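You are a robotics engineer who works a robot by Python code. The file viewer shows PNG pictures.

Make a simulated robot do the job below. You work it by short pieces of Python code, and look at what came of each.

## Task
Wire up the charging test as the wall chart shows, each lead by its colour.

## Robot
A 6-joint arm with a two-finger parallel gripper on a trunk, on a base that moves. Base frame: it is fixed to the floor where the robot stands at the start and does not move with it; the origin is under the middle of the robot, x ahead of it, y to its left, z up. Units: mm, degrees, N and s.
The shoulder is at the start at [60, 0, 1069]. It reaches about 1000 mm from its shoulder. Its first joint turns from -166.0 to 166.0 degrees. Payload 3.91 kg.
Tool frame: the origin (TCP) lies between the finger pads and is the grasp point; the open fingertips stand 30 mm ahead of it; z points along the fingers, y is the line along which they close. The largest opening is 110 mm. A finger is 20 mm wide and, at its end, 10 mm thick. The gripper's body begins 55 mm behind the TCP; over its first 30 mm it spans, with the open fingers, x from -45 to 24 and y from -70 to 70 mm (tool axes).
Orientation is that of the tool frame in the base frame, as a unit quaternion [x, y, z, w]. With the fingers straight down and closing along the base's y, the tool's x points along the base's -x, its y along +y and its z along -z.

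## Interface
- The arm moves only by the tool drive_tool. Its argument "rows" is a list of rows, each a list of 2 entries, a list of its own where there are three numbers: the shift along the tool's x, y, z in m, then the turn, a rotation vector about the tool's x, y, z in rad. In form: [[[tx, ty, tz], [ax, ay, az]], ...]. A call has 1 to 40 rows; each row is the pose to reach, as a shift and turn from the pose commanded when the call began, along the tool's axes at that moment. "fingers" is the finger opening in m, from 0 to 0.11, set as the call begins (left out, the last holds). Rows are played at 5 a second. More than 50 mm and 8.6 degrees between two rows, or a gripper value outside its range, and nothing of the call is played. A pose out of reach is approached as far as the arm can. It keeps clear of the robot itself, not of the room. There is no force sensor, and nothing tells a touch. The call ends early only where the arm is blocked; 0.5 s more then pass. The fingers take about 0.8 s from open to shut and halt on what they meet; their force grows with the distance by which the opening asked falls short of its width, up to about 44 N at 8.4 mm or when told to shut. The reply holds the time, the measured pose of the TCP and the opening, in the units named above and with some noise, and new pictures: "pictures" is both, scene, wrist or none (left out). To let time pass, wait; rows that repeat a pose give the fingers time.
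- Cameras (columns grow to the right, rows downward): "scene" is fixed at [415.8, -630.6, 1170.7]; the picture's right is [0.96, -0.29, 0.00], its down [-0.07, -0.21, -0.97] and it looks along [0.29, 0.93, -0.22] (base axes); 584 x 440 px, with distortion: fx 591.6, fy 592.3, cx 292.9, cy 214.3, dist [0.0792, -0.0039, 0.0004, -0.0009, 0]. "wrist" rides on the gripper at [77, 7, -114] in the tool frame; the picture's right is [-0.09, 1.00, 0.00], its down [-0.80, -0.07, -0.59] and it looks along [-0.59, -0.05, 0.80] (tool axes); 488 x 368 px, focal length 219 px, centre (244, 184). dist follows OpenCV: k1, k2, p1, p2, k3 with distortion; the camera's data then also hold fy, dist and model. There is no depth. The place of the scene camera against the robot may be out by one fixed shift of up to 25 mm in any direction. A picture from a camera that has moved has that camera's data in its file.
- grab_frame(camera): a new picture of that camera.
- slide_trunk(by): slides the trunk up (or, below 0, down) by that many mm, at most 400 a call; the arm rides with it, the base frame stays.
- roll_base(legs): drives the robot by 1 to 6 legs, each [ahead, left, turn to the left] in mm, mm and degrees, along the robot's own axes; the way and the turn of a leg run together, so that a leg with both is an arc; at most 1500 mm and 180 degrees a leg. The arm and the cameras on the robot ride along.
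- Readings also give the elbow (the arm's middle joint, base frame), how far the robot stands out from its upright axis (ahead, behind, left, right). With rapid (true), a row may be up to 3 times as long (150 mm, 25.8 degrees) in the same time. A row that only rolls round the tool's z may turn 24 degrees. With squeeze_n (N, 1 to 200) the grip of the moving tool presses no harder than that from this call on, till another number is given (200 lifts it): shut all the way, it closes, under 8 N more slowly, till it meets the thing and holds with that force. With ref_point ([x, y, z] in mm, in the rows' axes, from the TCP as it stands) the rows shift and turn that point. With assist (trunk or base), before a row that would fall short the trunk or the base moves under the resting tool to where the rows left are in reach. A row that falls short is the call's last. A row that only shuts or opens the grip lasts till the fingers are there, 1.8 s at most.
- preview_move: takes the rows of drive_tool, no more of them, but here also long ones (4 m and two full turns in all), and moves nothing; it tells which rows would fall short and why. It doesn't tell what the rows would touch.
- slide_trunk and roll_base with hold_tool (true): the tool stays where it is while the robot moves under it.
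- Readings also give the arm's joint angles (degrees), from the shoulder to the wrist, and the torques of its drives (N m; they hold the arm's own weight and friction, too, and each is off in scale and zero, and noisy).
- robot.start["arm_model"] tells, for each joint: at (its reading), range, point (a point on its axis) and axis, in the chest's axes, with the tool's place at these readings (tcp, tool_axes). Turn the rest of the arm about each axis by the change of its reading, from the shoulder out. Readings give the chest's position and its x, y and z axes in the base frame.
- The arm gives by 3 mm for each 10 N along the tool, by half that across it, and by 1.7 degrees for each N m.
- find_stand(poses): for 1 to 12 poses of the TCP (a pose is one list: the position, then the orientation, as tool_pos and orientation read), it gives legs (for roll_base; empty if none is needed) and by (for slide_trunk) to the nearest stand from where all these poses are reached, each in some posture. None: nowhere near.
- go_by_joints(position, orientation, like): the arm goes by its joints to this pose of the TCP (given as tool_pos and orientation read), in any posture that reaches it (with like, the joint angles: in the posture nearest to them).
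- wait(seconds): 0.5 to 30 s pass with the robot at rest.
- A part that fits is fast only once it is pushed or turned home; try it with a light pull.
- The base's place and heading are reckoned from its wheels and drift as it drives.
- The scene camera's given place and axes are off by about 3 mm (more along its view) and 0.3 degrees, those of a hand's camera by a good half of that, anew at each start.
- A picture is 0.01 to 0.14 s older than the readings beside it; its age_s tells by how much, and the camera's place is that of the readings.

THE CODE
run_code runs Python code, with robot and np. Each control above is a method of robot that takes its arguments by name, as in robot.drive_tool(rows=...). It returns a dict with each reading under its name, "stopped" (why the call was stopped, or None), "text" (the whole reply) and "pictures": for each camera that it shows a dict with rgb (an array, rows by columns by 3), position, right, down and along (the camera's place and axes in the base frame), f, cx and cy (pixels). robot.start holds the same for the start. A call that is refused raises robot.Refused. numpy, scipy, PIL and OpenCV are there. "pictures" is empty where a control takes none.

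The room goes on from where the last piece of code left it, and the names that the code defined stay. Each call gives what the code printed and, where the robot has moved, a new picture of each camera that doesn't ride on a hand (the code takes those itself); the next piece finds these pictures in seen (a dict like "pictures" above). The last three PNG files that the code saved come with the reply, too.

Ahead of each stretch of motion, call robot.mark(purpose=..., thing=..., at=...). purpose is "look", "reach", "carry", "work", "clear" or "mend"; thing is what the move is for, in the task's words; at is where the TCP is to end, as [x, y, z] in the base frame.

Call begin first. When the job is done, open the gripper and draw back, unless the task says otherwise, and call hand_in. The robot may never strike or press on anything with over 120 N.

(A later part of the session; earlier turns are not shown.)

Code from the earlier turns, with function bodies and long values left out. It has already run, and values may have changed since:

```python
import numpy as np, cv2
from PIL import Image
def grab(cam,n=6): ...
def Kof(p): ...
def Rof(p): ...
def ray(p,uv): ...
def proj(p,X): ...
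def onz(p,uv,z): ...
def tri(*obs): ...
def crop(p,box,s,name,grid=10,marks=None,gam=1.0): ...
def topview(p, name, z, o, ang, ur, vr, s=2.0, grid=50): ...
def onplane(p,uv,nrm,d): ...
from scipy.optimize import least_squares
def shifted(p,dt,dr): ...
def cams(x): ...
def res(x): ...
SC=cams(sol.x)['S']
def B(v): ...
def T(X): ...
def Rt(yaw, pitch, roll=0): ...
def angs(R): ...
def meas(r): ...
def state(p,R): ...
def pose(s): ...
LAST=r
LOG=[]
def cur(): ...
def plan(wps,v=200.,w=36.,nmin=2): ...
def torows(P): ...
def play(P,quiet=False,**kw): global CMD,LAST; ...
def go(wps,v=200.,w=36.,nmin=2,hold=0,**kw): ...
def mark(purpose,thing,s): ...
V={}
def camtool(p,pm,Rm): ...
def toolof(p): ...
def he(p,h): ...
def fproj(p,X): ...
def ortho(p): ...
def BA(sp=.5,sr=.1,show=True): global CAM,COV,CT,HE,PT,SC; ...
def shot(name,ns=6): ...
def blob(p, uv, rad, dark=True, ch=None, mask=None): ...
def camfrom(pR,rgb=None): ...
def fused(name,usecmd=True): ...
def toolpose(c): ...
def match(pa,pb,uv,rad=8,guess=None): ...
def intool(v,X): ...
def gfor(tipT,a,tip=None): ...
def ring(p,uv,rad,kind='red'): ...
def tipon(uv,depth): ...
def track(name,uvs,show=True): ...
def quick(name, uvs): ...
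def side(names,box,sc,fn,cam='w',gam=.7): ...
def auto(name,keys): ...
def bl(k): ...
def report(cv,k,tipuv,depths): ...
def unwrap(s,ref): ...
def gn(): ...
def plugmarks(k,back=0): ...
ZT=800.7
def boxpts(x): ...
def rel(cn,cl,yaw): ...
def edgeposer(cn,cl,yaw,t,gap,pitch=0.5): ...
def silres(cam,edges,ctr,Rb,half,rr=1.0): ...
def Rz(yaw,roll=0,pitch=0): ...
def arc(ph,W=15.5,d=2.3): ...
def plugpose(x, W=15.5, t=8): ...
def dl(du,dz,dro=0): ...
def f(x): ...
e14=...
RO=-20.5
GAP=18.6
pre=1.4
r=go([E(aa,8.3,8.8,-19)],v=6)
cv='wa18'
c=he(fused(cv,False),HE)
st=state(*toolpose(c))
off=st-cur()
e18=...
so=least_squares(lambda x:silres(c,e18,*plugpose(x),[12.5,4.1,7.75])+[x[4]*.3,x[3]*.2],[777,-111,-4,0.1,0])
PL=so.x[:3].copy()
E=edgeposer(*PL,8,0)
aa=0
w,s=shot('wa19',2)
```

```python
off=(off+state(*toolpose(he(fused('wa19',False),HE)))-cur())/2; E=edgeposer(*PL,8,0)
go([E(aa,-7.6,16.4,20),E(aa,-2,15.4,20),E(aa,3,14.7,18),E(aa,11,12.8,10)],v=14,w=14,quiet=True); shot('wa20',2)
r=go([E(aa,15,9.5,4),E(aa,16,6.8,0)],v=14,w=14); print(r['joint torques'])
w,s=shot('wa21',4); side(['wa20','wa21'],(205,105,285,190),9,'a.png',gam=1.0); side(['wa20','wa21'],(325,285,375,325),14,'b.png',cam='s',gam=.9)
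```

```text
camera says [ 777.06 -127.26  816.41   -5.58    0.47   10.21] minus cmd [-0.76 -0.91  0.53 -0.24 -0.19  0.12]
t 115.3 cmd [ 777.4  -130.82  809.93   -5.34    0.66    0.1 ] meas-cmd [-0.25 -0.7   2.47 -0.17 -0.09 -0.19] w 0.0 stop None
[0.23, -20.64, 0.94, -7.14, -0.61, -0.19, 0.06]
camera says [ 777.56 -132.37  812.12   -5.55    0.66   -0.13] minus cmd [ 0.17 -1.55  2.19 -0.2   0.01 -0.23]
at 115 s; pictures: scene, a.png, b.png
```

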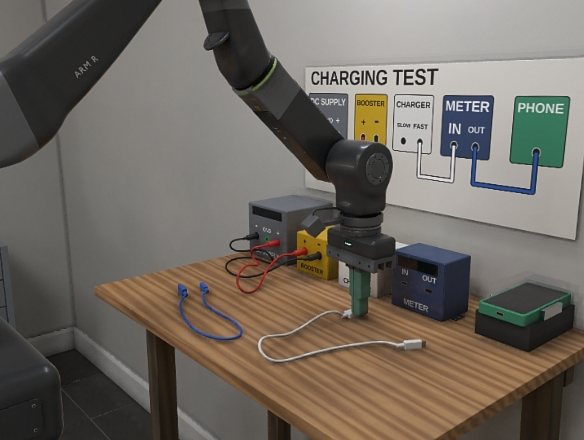

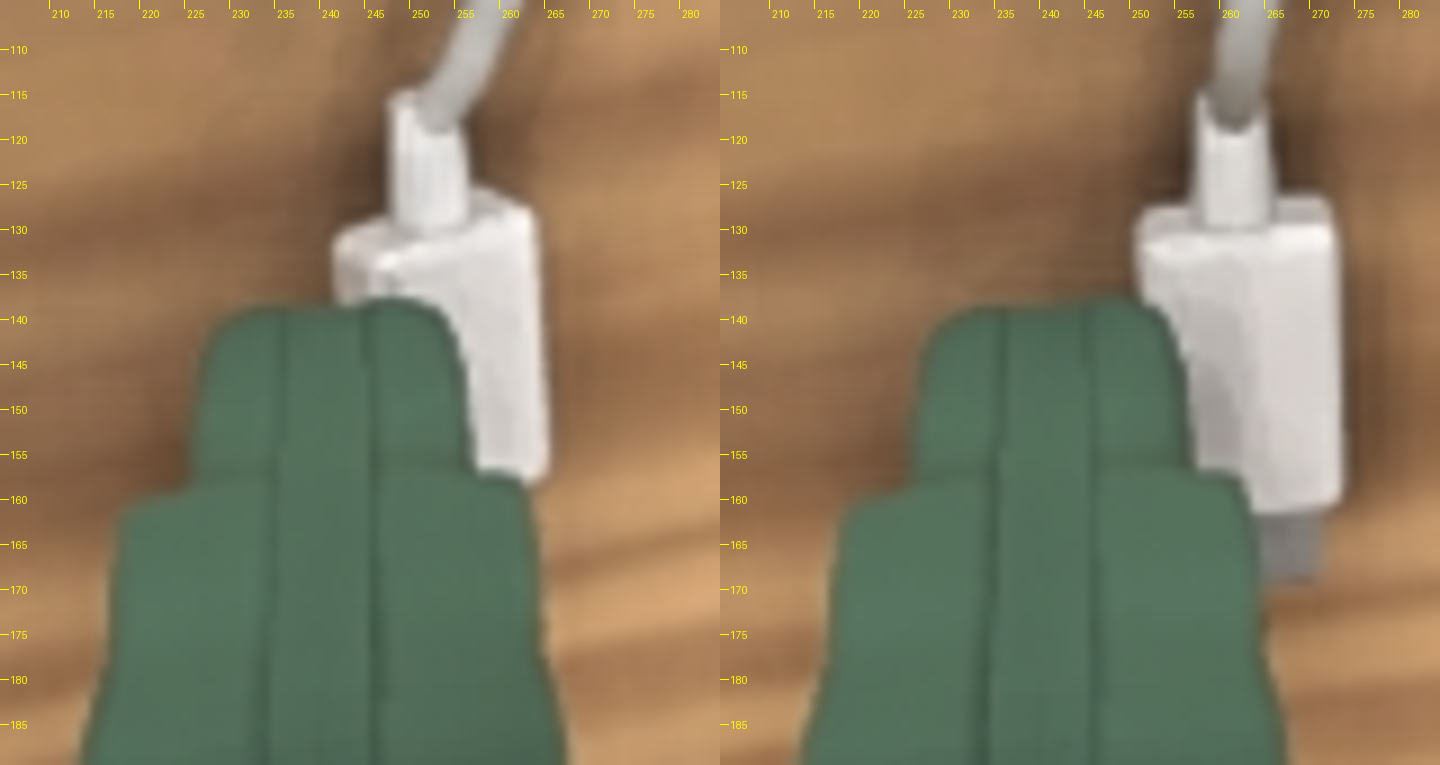

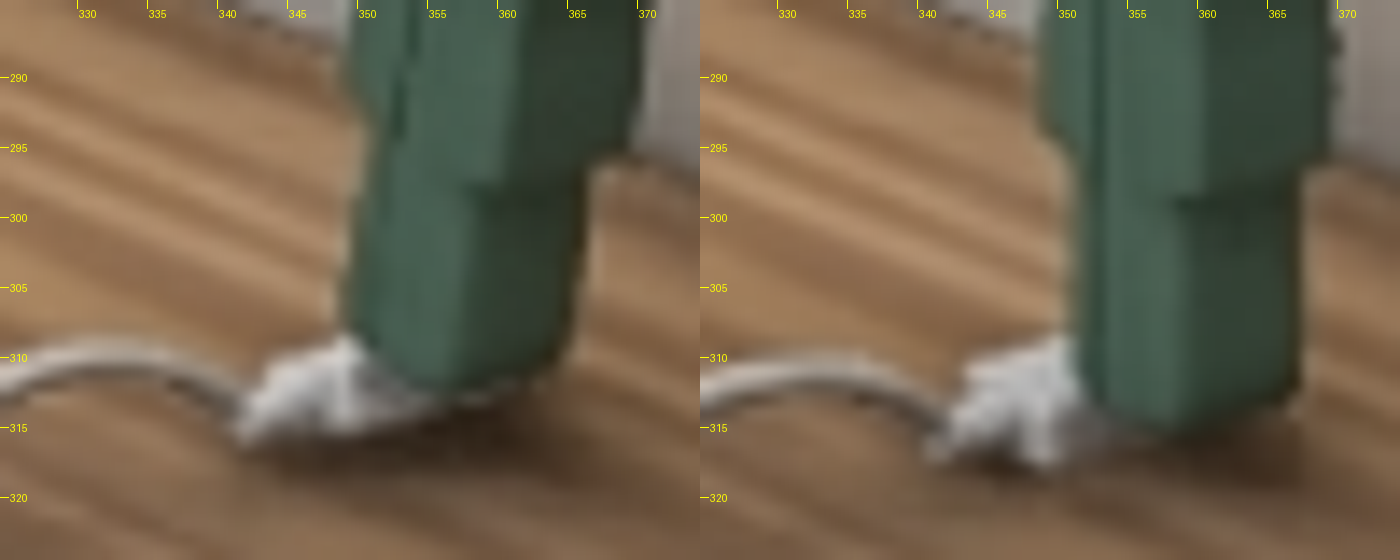

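```python
print(cur(), off)
```

```text
[ 777.4  -130.82  809.93   -5.34    0.66    0.1 ] [-0.54 -1.6   0.57 -0.03 -0.16 -0.1 ]
at 115 s; pictures: none, as the robot has not moved
```

```python
w,s=shot('wb0')
crop(w,(200,80,330,210),6,'a.png',gam=.7)
crop(s,(300,240,480,380),5,'b.png',gam=.7)
Image.fromarray(np.clip(w['rgb'],0,255).astype(np.uint8)).resize((976,736),Image.BICUBIC).save('c.png')
```

```text
camera says [ 777.56 -132.37  812.12   -5.55    0.66   -0.13] minus cmd [ 0.17 -1.55  2.19 -0.2   0.01 -0.23]
at 115 s; pictures: a.png, b.png, c.png
```

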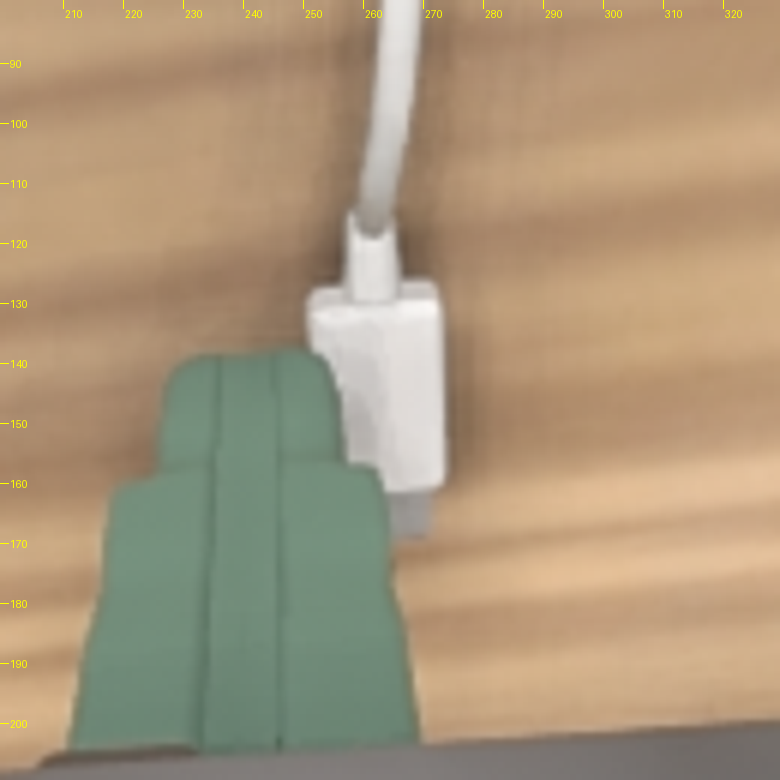

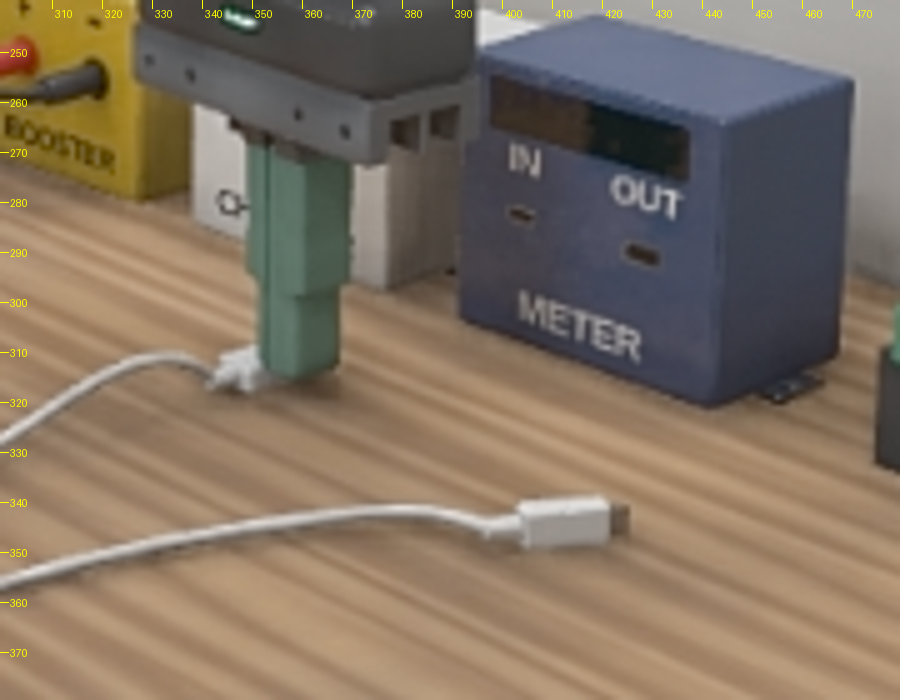

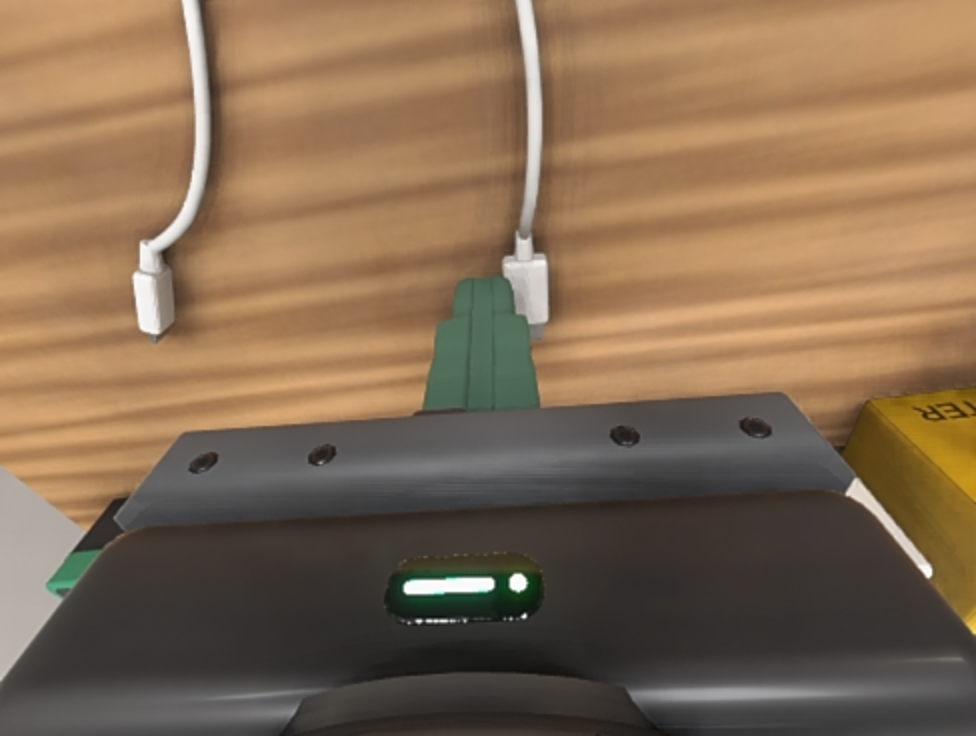

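```python
s=cur(); s[2]=816
mark('reach','white USB-A plug',s)
go([s],v=20)
w,s_=shot('wb1')
side(['wb0','wb1'],(225,95,300,185),7,'a.png')
side(['wb0','wb1'],(320,290,380,330),8,'b.png',cam='s')
```

```text
t 115.9 cmd [ 777.4  -130.82  816.     -5.34    0.66    0.1 ] meas-cmd [-1.46 -1.7  -0.5  -0.17 -0.09 -0.19] w 0.0 stop None
camera says [ 777.63 -132.61  816.65   -5.52    0.62   -0.09] minus cmd [ 0.23 -1.8   0.65 -0.18 -0.04 -0.18]
at 116 s; pictures: scene, a.png, b.png
```

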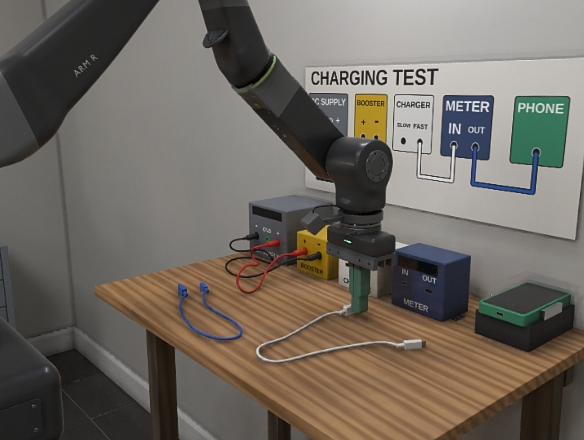

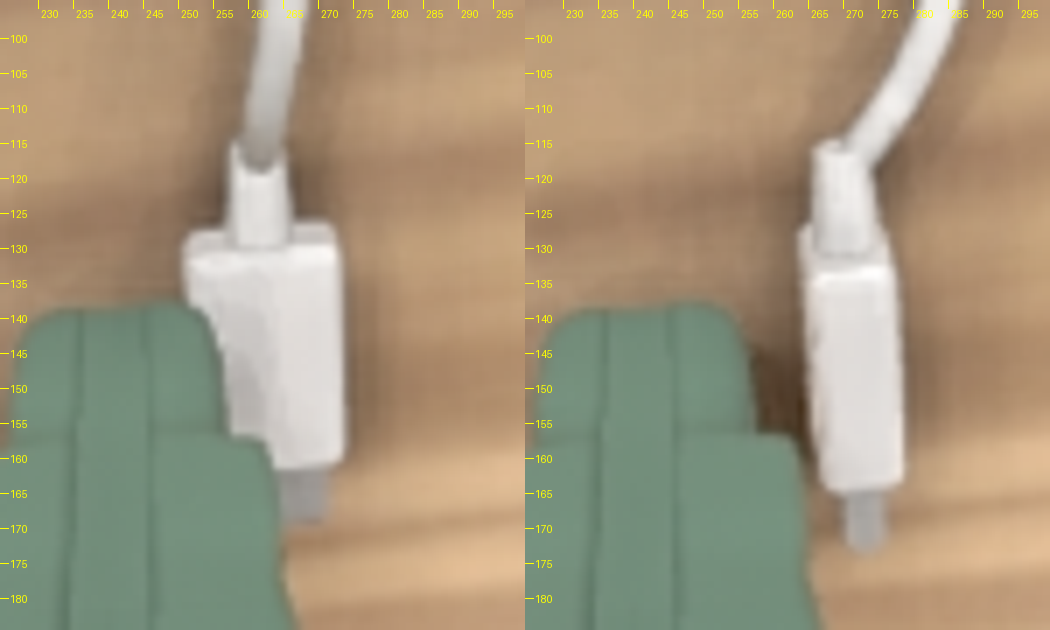

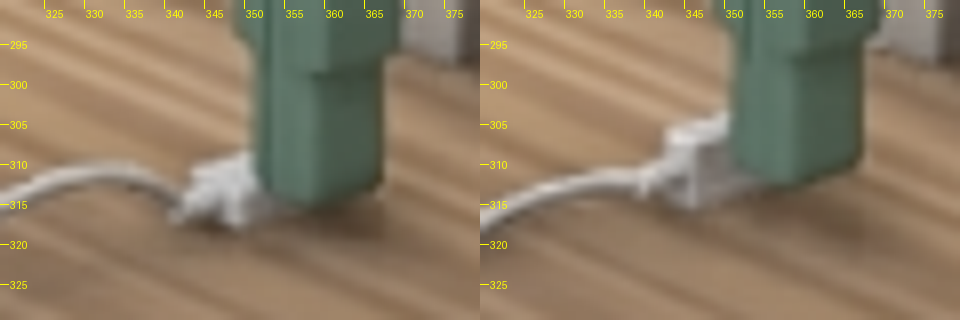

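```python
from scipy.ndimage import map_coordinates
def edge(p,a,b,ch=2,lo=None):
    # sub-pixel place of the strongest step in one channel from a to b
    a=np.array(a,float);b=np.array(b,float);N=int(np.linalg.norm(b-a)*10)+1;t=np.linspace(0,1,N)
    P=a+t[:,None]*(b-a); im=p['rgb'][...,ch].astype(float)
    v=map_coordinates(im,[P[:,1],P[:,0]],order=3,mode='nearest'); h=(v[:4].mean()+v[-4:].mean())/2
    i=np.where((v[:-1]-h)*(v[1:]-h)<=0)[0]; i=i[len(i)//2]
    return P[i]+(P[i+1]-P[i])*(h-v[i])/(v[i+1]-v[i])
for nm in('wb0','wb1'): CAM[nm]=he(fused(nm,False),HE)
c=CAM['wb0']; print(T(c['position']))
for r in(131,133,135):
    a=edge(c,(247.5,r),(253.5,r)); b=edge(c,(270,r),(276,r)); A=T(onz(c,a,ZT+7.5));Bb=T(onz(c,b,ZT+7.5)); print(r,a,b,A,Bb,np.linalg.norm(A-Bb))
for r in(140,150,157): b=edge(c,(270,r),(276.5,r)); print(b,T(onz(c,b,ZT+7.5)))
c=CAM['wb1']; print(T(c['position']))
for r in(135,140,145,150,155,160):
    a=edge(c,(261.5,r),(268.5,r)); b=edge(c,(274,r),(281,r)); print(r,a,b,T(onz(c,a,ZT+.5)),T(onz(c,b,ZT+15.3)))
print([ (k,V[k]['width'],np.round(state(*V[k]['cmd']),1)) for k in V if k.startswith('wa')])
crop(c,(245,105,300,185),12,'a.png',grid=5,gam=1.3)
```

```text
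[ 700.83 -116.46  953.2 ]
131 [250.96 131.  ] [272.82 131.  ] [ 763.69 -122.96  808.2 ] [ 766.49 -107.88  808.2 ] 15.334668130794196
133 [251.08 133.  ] [273.08 133.  ] [ 765.18 -123.13  808.2 ] [ 768.02 -107.86  808.2 ] 15.529943160657897
135 [251.17 135.  ] [273.21 135.  ] [ 766.68 -123.31  808.2 ] [ 769.54 -107.92  808.2 ] 15.652537478370663
[273.36 140.  ] [ 773.42 -108.21  808.2 ]
[273.54 150.  ] [ 781.51 -108.91  808.2 ]
[273.72 157.  ] [ 787.49 -109.39  808.2 ]
[ 700.31 -117.16  957.05]
135 [264.7 135. ] [277.49 135.  ] [ 772.91 -114.28  801.2 ] [ 767.63 -105.88  816.  ]
140 [264.85 140.  ] [277.86 140.  ] [ 777.05 -114.69  801.2 ] [ 771.43 -105.97  816.  ]
145 [265.17 145.  ] [278.14 145.  ] [ 781.35 -114.99  801.2 ] [ 775.34 -106.12  816.  ]
150 [265.43 150.  ] [278.41 150.  ] [ 785.77 -115.33  801.2 ] [ 779.37 -106.28  816.  ]
155 [265.52 155.  ] [278.58 155.  ] [ 790.3  -115.82  801.2 ] [ 783.51 -106.53  816.  ]
160 [266.97 160.  ] [278.58 160.  ] [ 795.19 -115.23  801.2 ] [ 787.76 -106.9   816.  ]
[('wa0', 25.6, array([ 762.3, -221.4,  849.5,  -10.7,    3. ,    0. ])), ('wa1', 25.6, array([ 755.1, -241.2,  813. ,  -10.9,    2.7,   -3.8])), ('wa2', 7.7, array([ 760.3, -223.3,  810.2,  -20.6,    1.1,   -0.2])), ('wa3', 7.7, array([ 772. , -103. ,  814.2,  -25. ,    0.8,   50. ])), ('wa4', 11.1, array([ 765.2, -117.5,  814.7,  -24.9,    0.9,   49.8])), ('wa5', 17.3, array([ 770.5, -104.5,  839.1,  -22.2,    0.7,   17.9])), ('wa6', 16.6, array([775.7, -89.3, 820.5,  -4.7,   0.4,  18.1])), ('wa7', 17.4, array([ 773.9, -110.8,  809.3,   -4.7,    0.4,    0.1])), ('wa8', 17.4, array([777.4, -99.9, 817.2,  -3.6,   0.5, -20.6])), ('wa9', 17.6, array([ 776.8, -110. ,  813.1,   -4. ,    0.4,  -20.9])), ('wa10', 17.3, array([ 776.5, -113.8,  809.9,   -4. ,    0.4,  -20.9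])), ('wa11', 20.0, array([ 776.7, -110.8,  809.9,   -4. ,    0.4,  -20.9])), ('wa12', 17.1, array([778.2, -98.8, 816.6,  -5.3,   0.8, -18.6])), ('wa13', 17.2, array([ 775.2, -111.3,  813.3,   -4.5,    0.6,  -18.9])), ('wa14', 20.9, array([ 775.3, -110.3,  812.1,   -4.5,    0.6,  -18.9])), ('wa15', 18.6, array([ 777.5, -102.8,  816.4,   -4.9,    0.5,  -20.3])), ('wa16', 18.5, array([ 776.7, -105.7,  814.2,   -4.9,    0.4,  -20.3])), ('wa17', 18.9, array([ 776.1, -113.5,  811.3,   -4.9,    0.4,  -20.3])), ('wa18', 18.9, array([ 776.1, -113.5,  809. ,   -4.9,    0.4,  -18.8])), ('wa19', 0.0, array([ 779.6, -107. ,  823.7,   -5.4,    0.7,   20.2])), ('wa20', 0.0, array([ 777.8, -126.4,  815.9,   -5.3,    0.7,   10.1])), ('wa21', 0.0, array([ 777.4, -130.8,  809.9,   -5.3,    0.7,    0.1]))]
at 116 s; pictures: a.png
```

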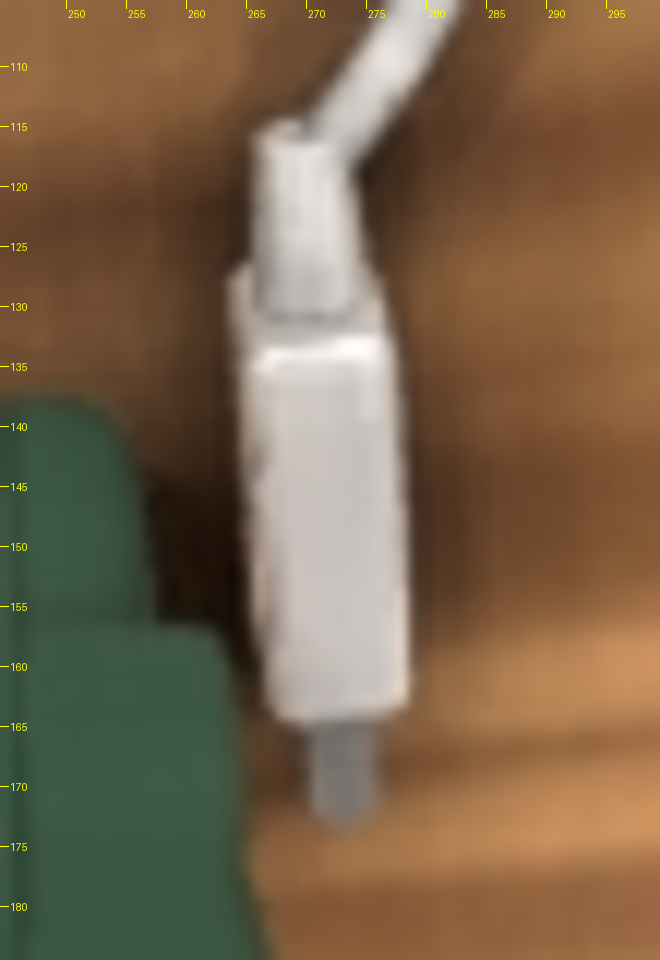

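```python
side(['wa19','wa20','wa21','wb1'],(220,100,285,185),5,'a.png')
side(['wa19','wa20','wa21','wb1'],(330,290,372,325),8,'b.png',cam='s')
side(['wa15','wa16','wa17','wa18'],(205,100,285,185),4,'c.png')
for k in('wa19','wa20','wa21'): print(k,V[k]['st'],V[k]['st']-state(*V[k]['cmd']))
```

```text
wa19 [ 779.78 -108.5   824.76   -5.48    0.52   20.26] [ 0.14 -1.48  1.05 -0.08 -0.15  0.04]
wa20 [ 777.06 -127.26  816.41   -5.58    0.47   10.21] [-0.76 -0.91  0.53 -0.24 -0.19  0.12]
wa21 [ 777.56 -132.37  812.12   -5.55    0.66   -0.13] [ 0.17 -1.55  2.19 -0.2   0.01 -0.23]
at 116 s; pictures: a.png, b.png, c.png
```

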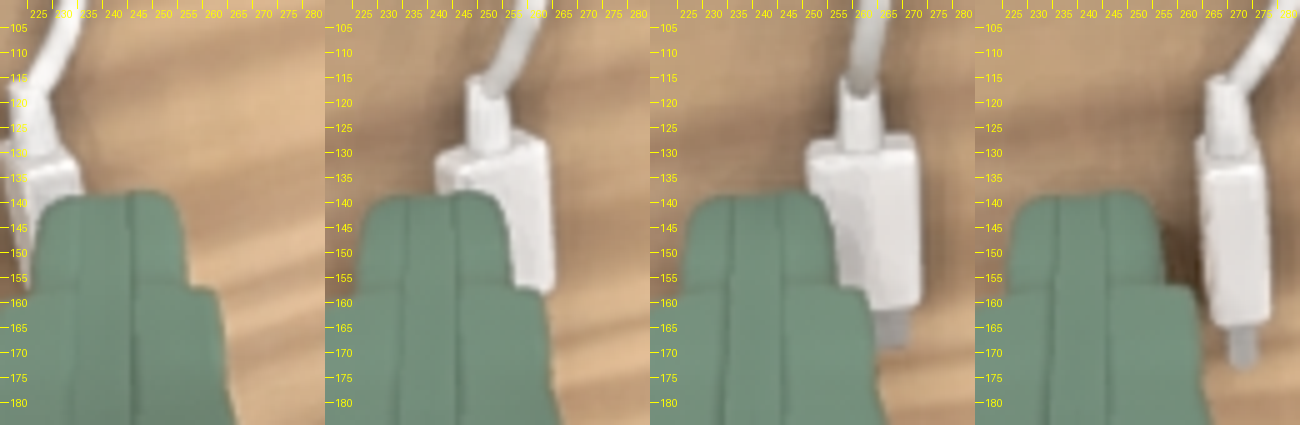

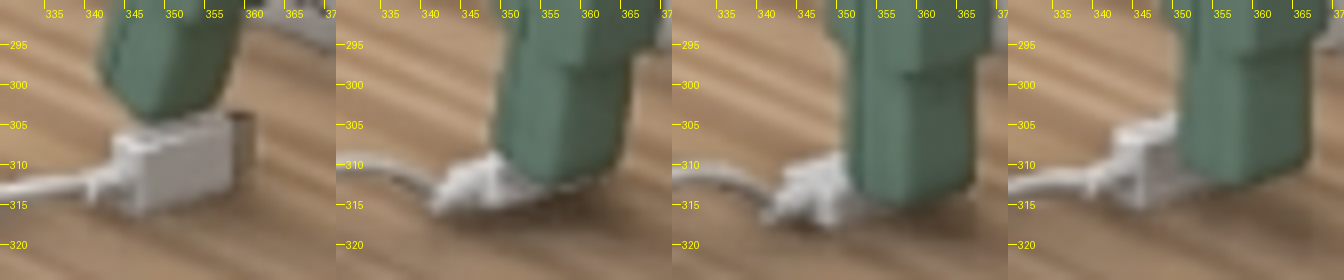

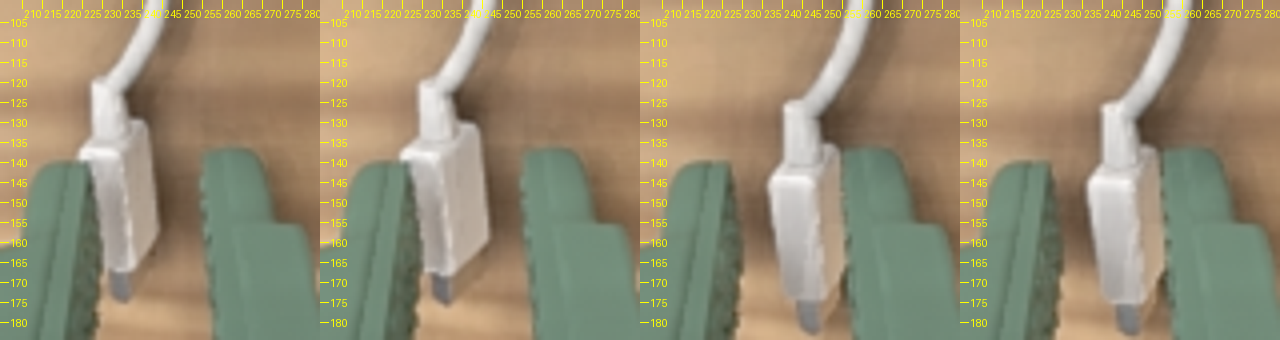

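```python
c=CAM['wb1']
a=T(onz(c,(271.3,133.3),ZT+15.5)); b=T(onz(c,(273,164.3),ZT+15.5)); print(a,b,(a+b)/2)
off=np.array([0.0,-1.65,0.6,-0.15,-0.1,-0.1])
E=edgeposer(778.3,-110.4,-3.5,8,16.6); aa=-2.5
s1=cur()+[0,6,10,0,0,3]
h=E(aa,-14.4,20,16); print(s1,h)
mark('mend','white USB-A plug',h)
go([s1],v=60,quiet=True)
go([h+[0,-8,3,0,0,-3],h],v=60,w=25,fingers=16.6)
w,s_=shot('wb2'); CAM['wb2']=he(fused('wb2',False),HE)
crop(w,(195,95,295,195),9,'a.png',grid=5,gam=.8)
crop(s_,(320,280,380,330),12,'b.png',grid=5,gam=.8)
print(state(*toolpose(CAM['wb2']))-cur())
```

```text
[ 765.51 -109.95  816.2 ] [ 790.63 -111.39  816.2 ] [ 778.07 -110.67  816.2 ]
[ 777.4  -124.82  826.     -5.34    0.66    3.1 ] [776.85 -91.08 825.27  -3.35   0.6   16.1 ]
t 118.2 cmd [776.85 -91.08 825.27  -3.35   0.6   16.1 ] meas-cmd [-2.28 -0.88 -0.94 -0.02  0.03 -0.21] w 17.2 stop None
camera says [775.78 -93.3  825.72  -3.21   0.64  16.1 ] minus cmd [-1.07 -2.22  0.45  0.14  0.04 -0.  ]
[-1.67 -1.55 -0.24  0.06  0.04 -0.11]
at 118 s; pictures: scene, a.png, b.png
```

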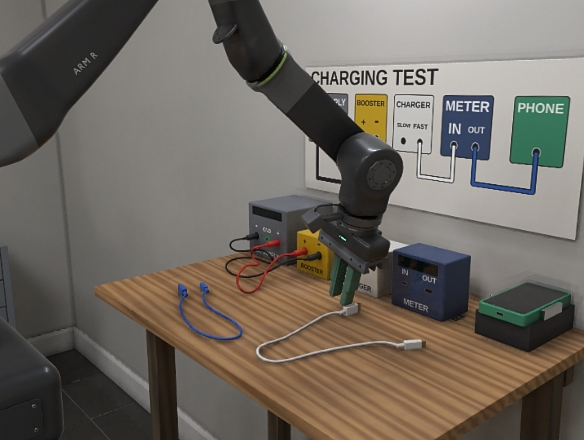

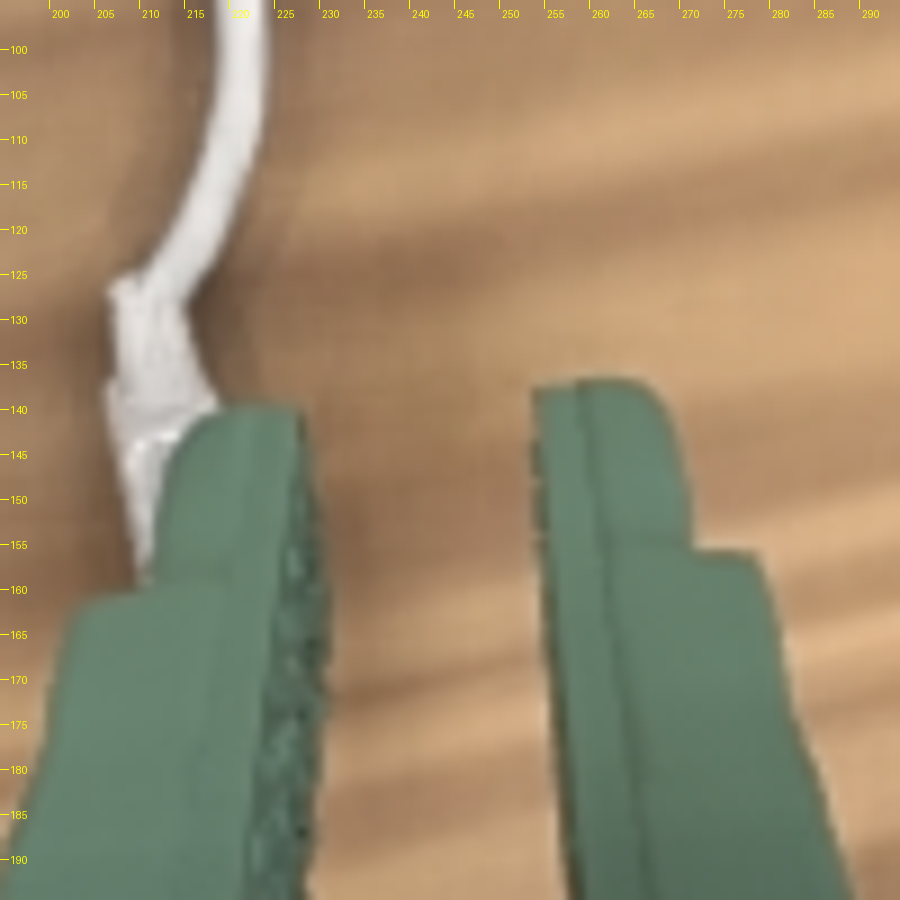

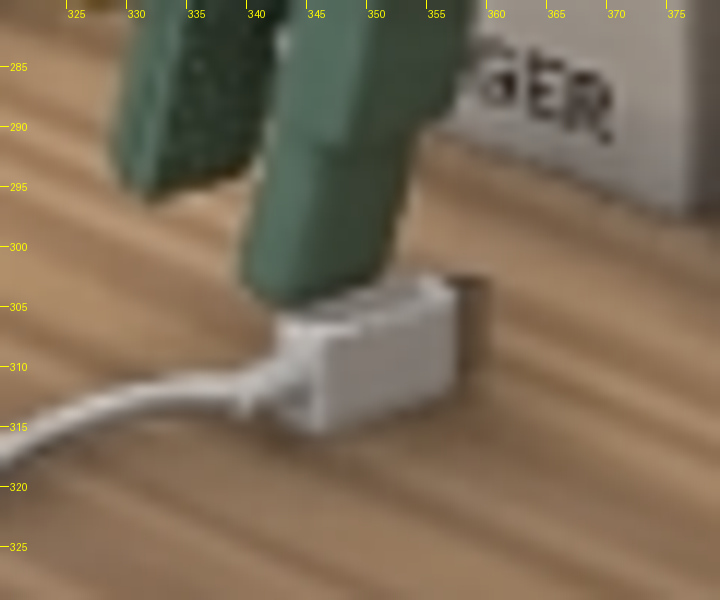

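```python
def gapmeas(nm):
    p=V[nm]['w']; im=p['rgb'].astype(float); g=im[...,1]-im[...,0]
    out=[]
    for r in(146,149,152):
        row=g[r]; idx=[i for i in range(190,300) if (row[i]-5)*(row[i+1]-5)<0]
        xs=[i+(5-row[i])/(row[i+1]-row[i]) for i in idx]
        ys=[onplane(CT,(x,r),np.array([1.,0,0]),10)[1] for x in xs]; out.append(np.round(ys,2))
    return out
for k in['wb1','wa0','wa1','wa2','wa4','wa5','wa6','wa7','wa11','wa15','wa17','wb2']:
    print(k,V[k]['width'],gapmeas(k))
print(LAST['text'])
```

```text
wb1 0.0 [array([-9.08, 10.34]), array([-9.1 , 10.38]), array([-9.22, 10.42])]
wa0 25.6 [array([-23.3 , -12.65,  13.32,  22.94]), array([-22.88, -12.33,  13.16,  23.01]), array([-22.65, -11.75,  12.94,  22.87])]
wa1 25.6 [array([-22.66, -11.85,  11.95,  23.3 ]), array([-22.89, -11.69,  12.08,  23.23]), array([-22.89, -10.71,  11.98,  22.98])]
wa2 7.7 [array([-14.23,  -3.77,   3.81,  14.71]), array([-14.41,  -3.56,   4.09,  14.8 ]), array([-14.47,  -3.68,   4.  ,  14.8 ])]
wa4 11.1 [array([-5.07,  6.5 , 16.46]), array([-15.58,  -4.74,   6.54,  16.45]), array([-15.63,  -4.63,   6.48,  16.35])]
wa5 17.3 [array([-18.5 ,  -8.23,   9.39,  19.06]), array([-18.51,  -7.64,   9.52,  19.12]), array([-18.44,  -7.35,   9.32,  18.88])]
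wa6 16.6 [array([-18.69,  -8.17,   9.22,  19.07]), array([-18.56,  -7.76,   9.31,  19.08]), array([-18.54,  -7.14,   9.08,  18.92])]
wa7 17.4 [array([-18.58,  -8.19,   8.92,  19.32]), array([-18.63,  -7.78,   8.89,  19.33]), array([-18.64,  -7.38,   8.78,  19.06])]
wa11 20.0 [array([-19.9 , -10.12,  10.14,  20.72]), array([-19.94,  -9.67,  20.7 ]), array([-20.  ,  -8.88,   9.94,  20.53])]
wa15 18.6 [array([-19.27,  -9.05,   9.36,  19.97]), array([-19.3 ,  -8.69,   9.55,  20.03]), array([-19.31,  -8.04,   9.33,  19.85])]
wa17 18.9 [array([-19.22,  -9.4 ,   9.68,  20.01]), array([-19.27,  -8.96,   9.79,  20.07]), array([-19.33,  -8.42,   9.58,  19.86])]
wb2 17.2 [array([-19.12,  -8.2 ,   9.31,  19.1 ]), array([-19.13,  -7.9 ,   9.37,  19.2 ]), array([-19.05,  -7.32,   9.16,  19.01])]
time_s: 118.2
tool_pos: [748.5, 220.1, 850.3]
orientation: [-0.174, 0.975, 0.137, -0.019]
width: 17.2
joint angles: [7.1, 59.3, 0.0, 69.7, 20.2, 53.0, -15.7]
joint torques: [1.0, -23.07, 0.95, -7.36, -0.58, -0.01, 0.02]
elbow: [523.2, 156.8, 1330.5]
joints allow a turn about the tool's z of: [180.0, -150.0]
trunk travel left (down, up): [-484.0, 56.0]
robot x, y, heading: [137.2, 29.8, 24.2]
stands out: [705.0, 280.0, 280.0, 280.0]
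chest position: [140.9, 28.4, 1069.8]
chest axes: [[0.9119, 0.4105, -0.0018], [-0.4105, 0.9119, 0.0003], [0.0017, 0.0004, 1.0]]
at 118 s; pictures: none, as the robot has not moved
```

```python
import linecache,re
fn=cur.__code__.co_filename; print(fn)
ks=[k for k in linecache.cache if k[:4]==fn[:4]]
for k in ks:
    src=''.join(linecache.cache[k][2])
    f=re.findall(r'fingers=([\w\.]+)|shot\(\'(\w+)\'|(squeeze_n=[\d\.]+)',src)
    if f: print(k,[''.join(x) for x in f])
print([r['width'] for _,_,r in LOG])
```

```text
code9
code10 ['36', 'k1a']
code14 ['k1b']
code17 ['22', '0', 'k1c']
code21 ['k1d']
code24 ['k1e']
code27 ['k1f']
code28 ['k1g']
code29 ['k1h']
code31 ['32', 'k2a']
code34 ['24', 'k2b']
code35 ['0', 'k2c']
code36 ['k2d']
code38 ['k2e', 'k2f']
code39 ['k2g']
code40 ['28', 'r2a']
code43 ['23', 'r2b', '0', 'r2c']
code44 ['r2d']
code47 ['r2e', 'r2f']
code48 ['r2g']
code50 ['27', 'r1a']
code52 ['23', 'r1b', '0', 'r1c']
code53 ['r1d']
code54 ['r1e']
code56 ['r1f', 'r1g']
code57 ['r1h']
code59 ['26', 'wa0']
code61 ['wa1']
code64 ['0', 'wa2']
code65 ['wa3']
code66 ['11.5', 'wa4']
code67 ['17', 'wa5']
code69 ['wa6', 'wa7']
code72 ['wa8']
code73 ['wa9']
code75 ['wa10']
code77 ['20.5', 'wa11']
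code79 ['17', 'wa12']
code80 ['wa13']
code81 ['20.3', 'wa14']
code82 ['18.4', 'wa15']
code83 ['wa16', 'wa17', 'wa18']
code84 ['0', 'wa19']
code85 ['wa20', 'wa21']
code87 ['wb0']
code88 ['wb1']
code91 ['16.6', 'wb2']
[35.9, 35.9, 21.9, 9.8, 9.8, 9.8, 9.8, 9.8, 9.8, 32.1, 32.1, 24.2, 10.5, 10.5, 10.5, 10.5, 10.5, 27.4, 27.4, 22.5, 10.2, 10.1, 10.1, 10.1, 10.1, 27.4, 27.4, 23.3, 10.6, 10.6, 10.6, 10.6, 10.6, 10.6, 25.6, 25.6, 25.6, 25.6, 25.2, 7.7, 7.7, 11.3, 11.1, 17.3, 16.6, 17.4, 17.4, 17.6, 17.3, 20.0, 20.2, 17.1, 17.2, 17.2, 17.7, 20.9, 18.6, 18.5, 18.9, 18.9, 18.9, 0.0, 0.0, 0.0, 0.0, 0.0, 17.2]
at 118 s; pictures: none, as the robot has not moved
```

```python
off=np.array([-1.2,-1.6,0.2,0,-0.05,-0.1])
E=edgeposer(778.1,-110.5,-3.5,8,16.5)
h=E(aa,-14.4,18.0,16)
mark('work','white USB-A plug',E(aa,5.7,8.4,16))
go([h],v=10,hold=2,fingers=16.3)
w,s_=shot('wb3'); print(gapmeas('wb3'))
```

```text
t 119.0 cmd [777.85 -91.27 823.66  -3.5    0.55  16.1 ] meas-cmd [-0.35 -0.99  0.38  0.13  0.08 -0.21] w 17.2 stop None
camera says [777.36 -93.25 825.44  -3.27   0.63  15.98] minus cmd [-0.49 -1.97  1.79  0.23  0.08 -0.12]
[array([-19.05,  -8.2 ,   9.25,  19.09]), array([-18.99,  -7.86,   9.36,  19.16]), array([-18.81,  -7.3 ,   9.15,  19.  ])]
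at 119 s; pictures: scene
```

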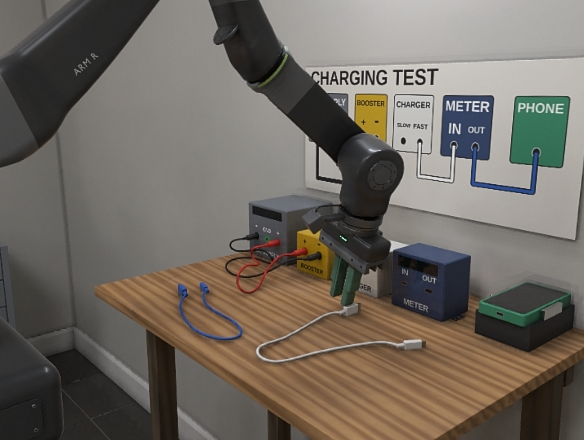

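```python
h=E(aa,-14.2,16.2,16)
go([h],v=10,hold=3,fingers=15.8)
w,s_=shot('wb4'); print(gapmeas('wb4'))
side(['wb2','wb3','wb4'],(198,110,278,180),5,'a.png')
side(['wb2','wb3','wb4'],(325,285,365,320),10,'b.png',cam='s')
```

```text
t 120.2 cmd [777.83 -91.47 821.86  -3.5    0.55  16.1 ] meas-cmd [-1.16 -2.56  1.66  0.11 -0.05 -0.3 ] w 16.1 stop None
camera says [777.86 -92.58 823.97  -3.39   0.52  15.94] minus cmd [ 0.03 -1.11  2.12  0.11 -0.03 -0.16]
[array([-18.46,  -7.64,   8.61,  18.58]), array([-18.47,  -7.23,   8.77,  18.61]), array([-18.34,  -6.79,   8.59,  18.4 ])]
at 120 s; pictures: scene, a.png, b.png
```

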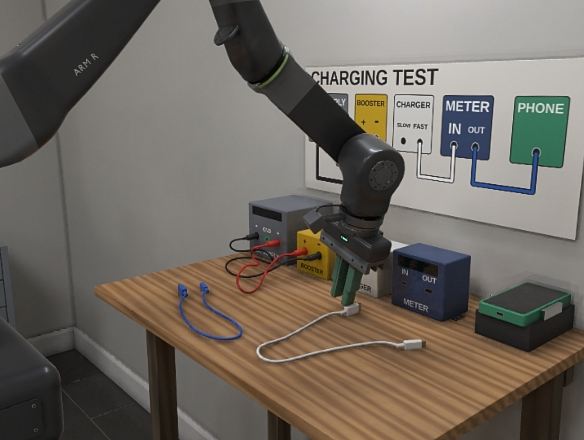

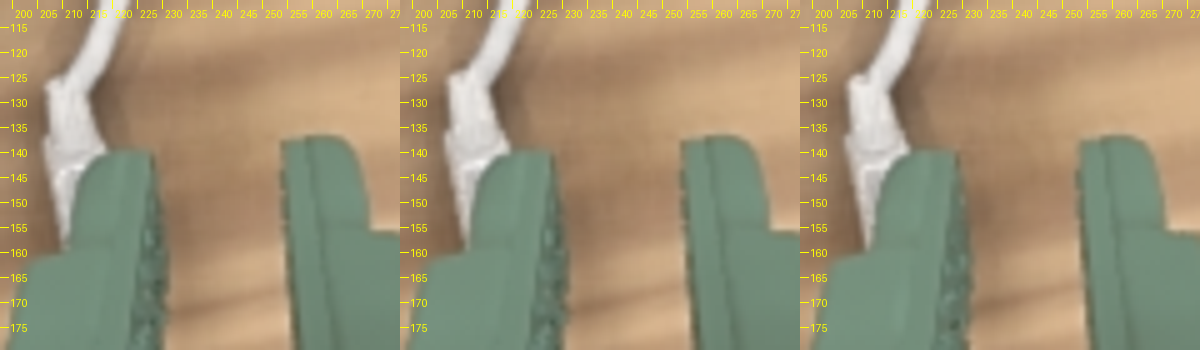

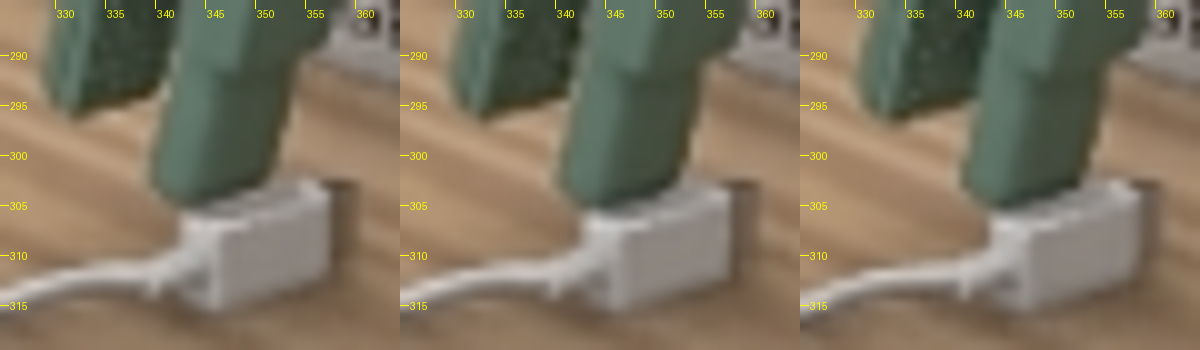

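```python
E=edgeposer(778.3,-110.7,-3.5,8,16.35)
h=E(aa,-14.2,17.2,-16)
mark('mend','white USB-A plug',h)
go([E(aa,-14.3,21,10),E(aa,-14.3,19.5,-8),h],v=20,w=30)
w,s_=shot('wb5'); CAM['wb5']=he(fused('wb5',False),HE); print(gapmeas('wb5'))
print(state(*toolpose(CAM['wb5']))-cur())
x=[778.3,-110.7,-3.5,25,8,15.5]; bp=np.array(list(boxpts(x).values()))
crop(w,(195,95,295,195),9,'a.png',grid=5,gam=.8,marks=proj(CAM['wb5'],bp))
crop(s_,(320,280,380,330),12,'b.png',grid=5,gam=.8,marks=proj(SC,bp))
```

```text
t 122.6 cmd [778.13 -90.1  818.33  -3.5    0.55 -15.9 ] meas-cmd [-1.01 -3.18 -0.27  0.23 -0.17 -0.18] w 16.2 stop None
camera says [778.78 -92.12 819.9   -3.36   0.55 -15.99] minus cmd [ 0.65 -2.02  1.57  0.14 -0.   -0.09]
[array([-18.01,  -7.82,   8.45,  18.61]), array([-18.09,  -7.47,   8.58,  18.73]), array([-17.98,  -6.99,   8.27,  18.57])]
[-0.18 -2.6   0.65  0.18 -0.09 -0.14]
at 123 s; pictures: scene, a.png, b.png
```

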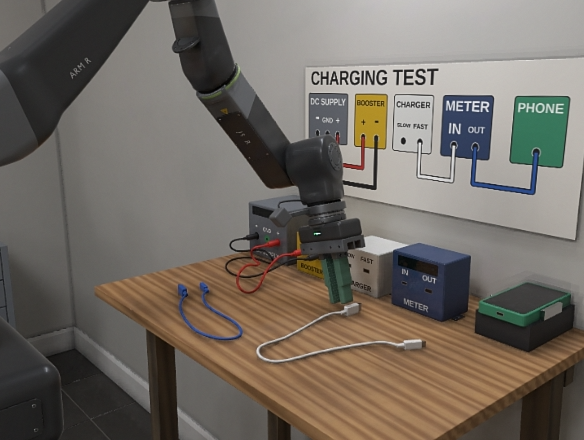

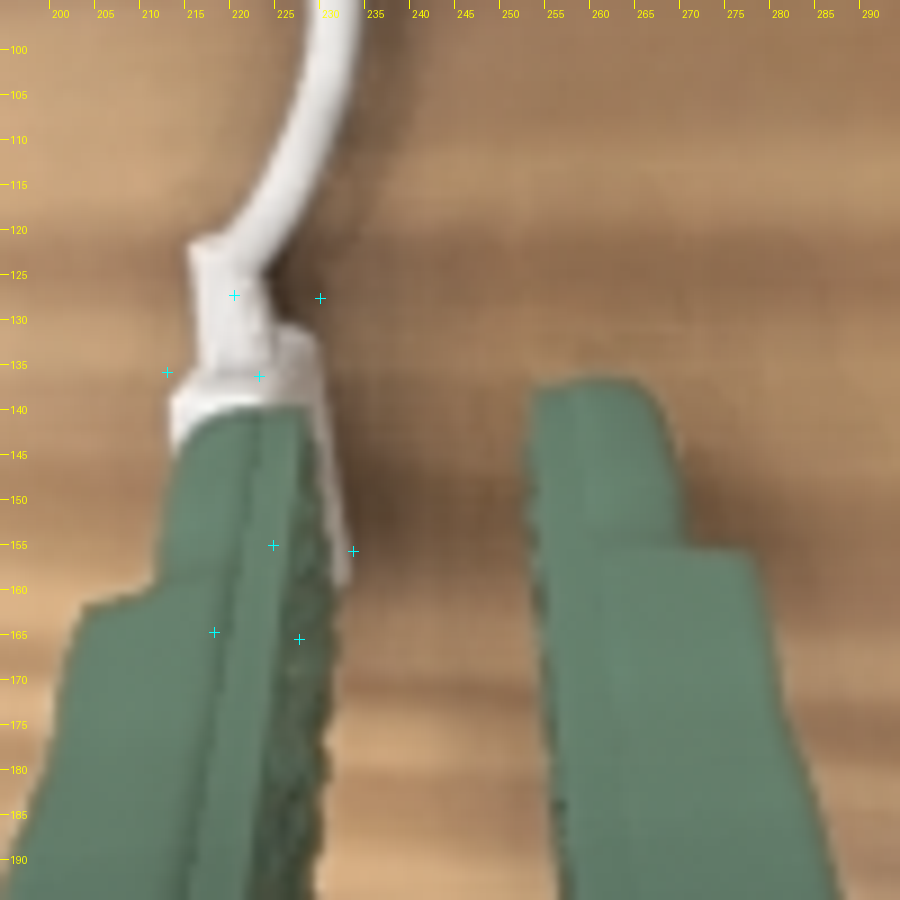

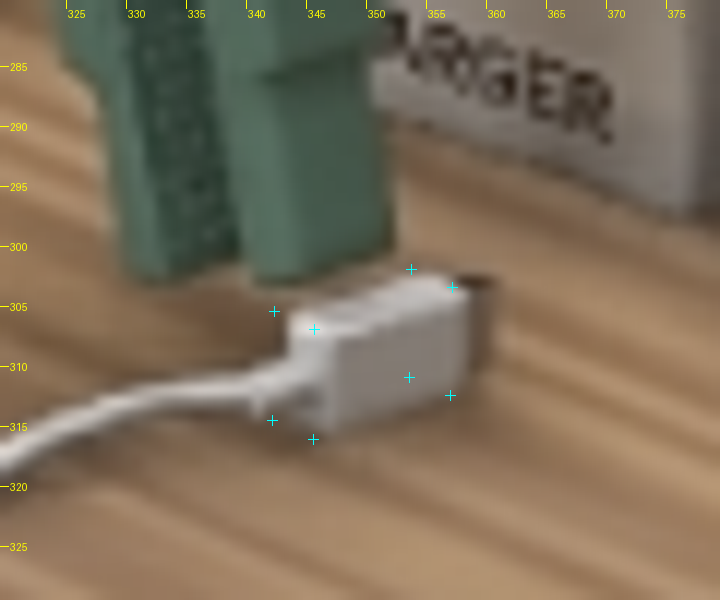

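```python
off=np.array([-0.2,-2.45,0.7,0.15,-0.05,-0.1])
E=edgeposer(780.5,-110.8,-3.5,8,16.2); R_=-16
mark('work','white USB-A plug',E(aa,5.7,8.4,R_))
go([E(aa,u,z,R_) for u,z in[(-14.0,13.4),(-9.8,14.2),(-5.8,14.7),(-1.8,14.2),(1.2,13.2)]],v=14)
w,s_=shot('wb6'); CAM['wb6']=he(fused('wb6',False),HE)
crop(w,(195,95,295,195),9,'a.png',grid=5,gam=.8)
crop(s_,(320,280,380,330),12,'b.png',grid=5,gam=.8)
```

```text
t 124.7 cmd [ 778.39 -104.79  813.85   -3.65    0.55  -15.9 ] meas-cmd [-1.85 -0.63  4.65 -0.23 -0.03 -0.53] w 16.2 stop None
camera says [ 776.26 -107.33  817.51   -3.79    0.45  -16.29] minus cmd [-2.13 -2.54  3.66 -0.14 -0.1  -0.39]
at 125 s; pictures: scene, a.png, b.png
```

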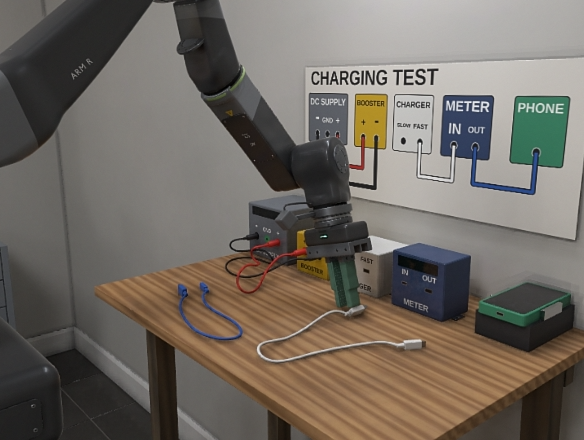

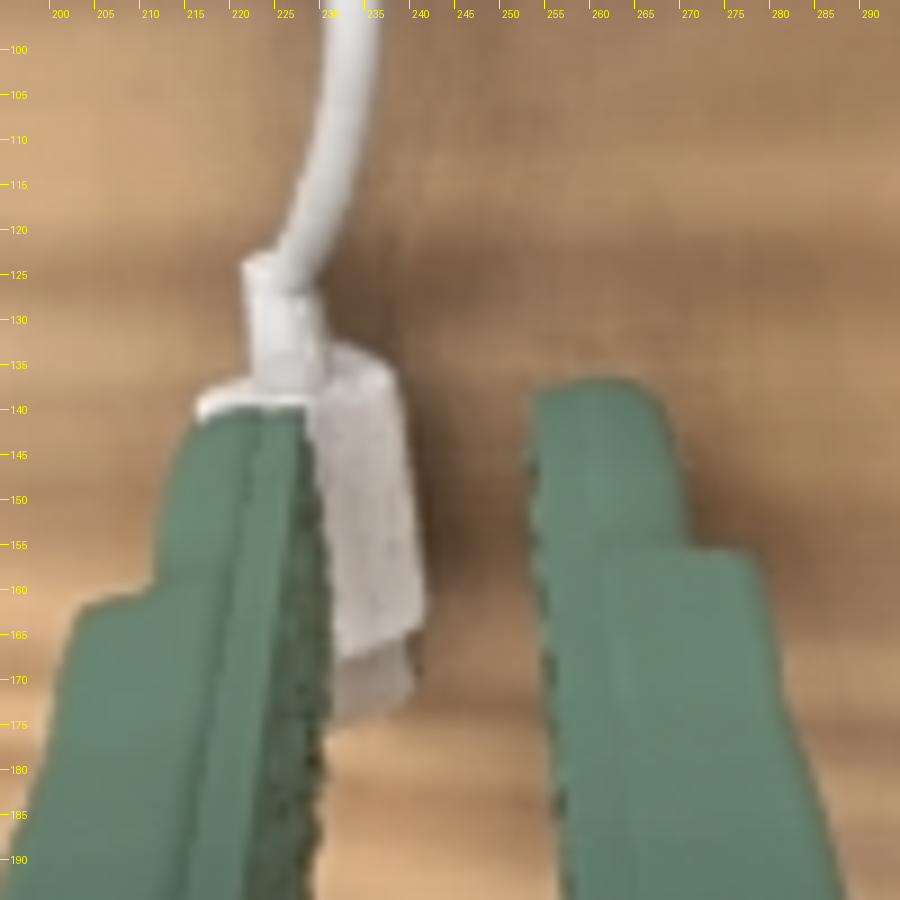

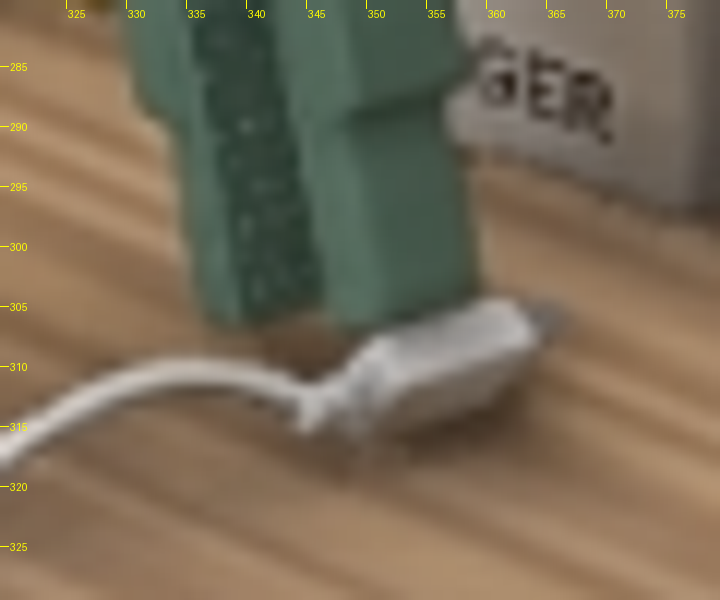

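```python
go([E(aa,u,z,R_) for u,z in[(3.8,12.5),(6.2,11.0),(7.8,9.4),(8.8,8.0)]],v=12)
w,s_=shot('wb7'); CAM['wb7']=he(fused('wb7',False),HE)
crop(w,(195,95,295,195),9,'a.png',grid=5,gam=.8)
crop(s_,(320,280,380,330),12,'b.png',grid=5,gam=.8)
```

```text
t 126.0 cmd [ 777.92 -112.37  808.65   -3.65    0.55  -15.9 ] meas-cmd [-1.95 -1.72  1.1  -0.2  -0.2  -0.15] w 16.1 stop None
camera says [ 774.5  -113.76  810.34   -3.77    0.37  -16.08] minus cmd [-3.42 -1.38  1.69 -0.12 -0.18 -0.18]
at 126 s; pictures: scene, a.png, b.png
```

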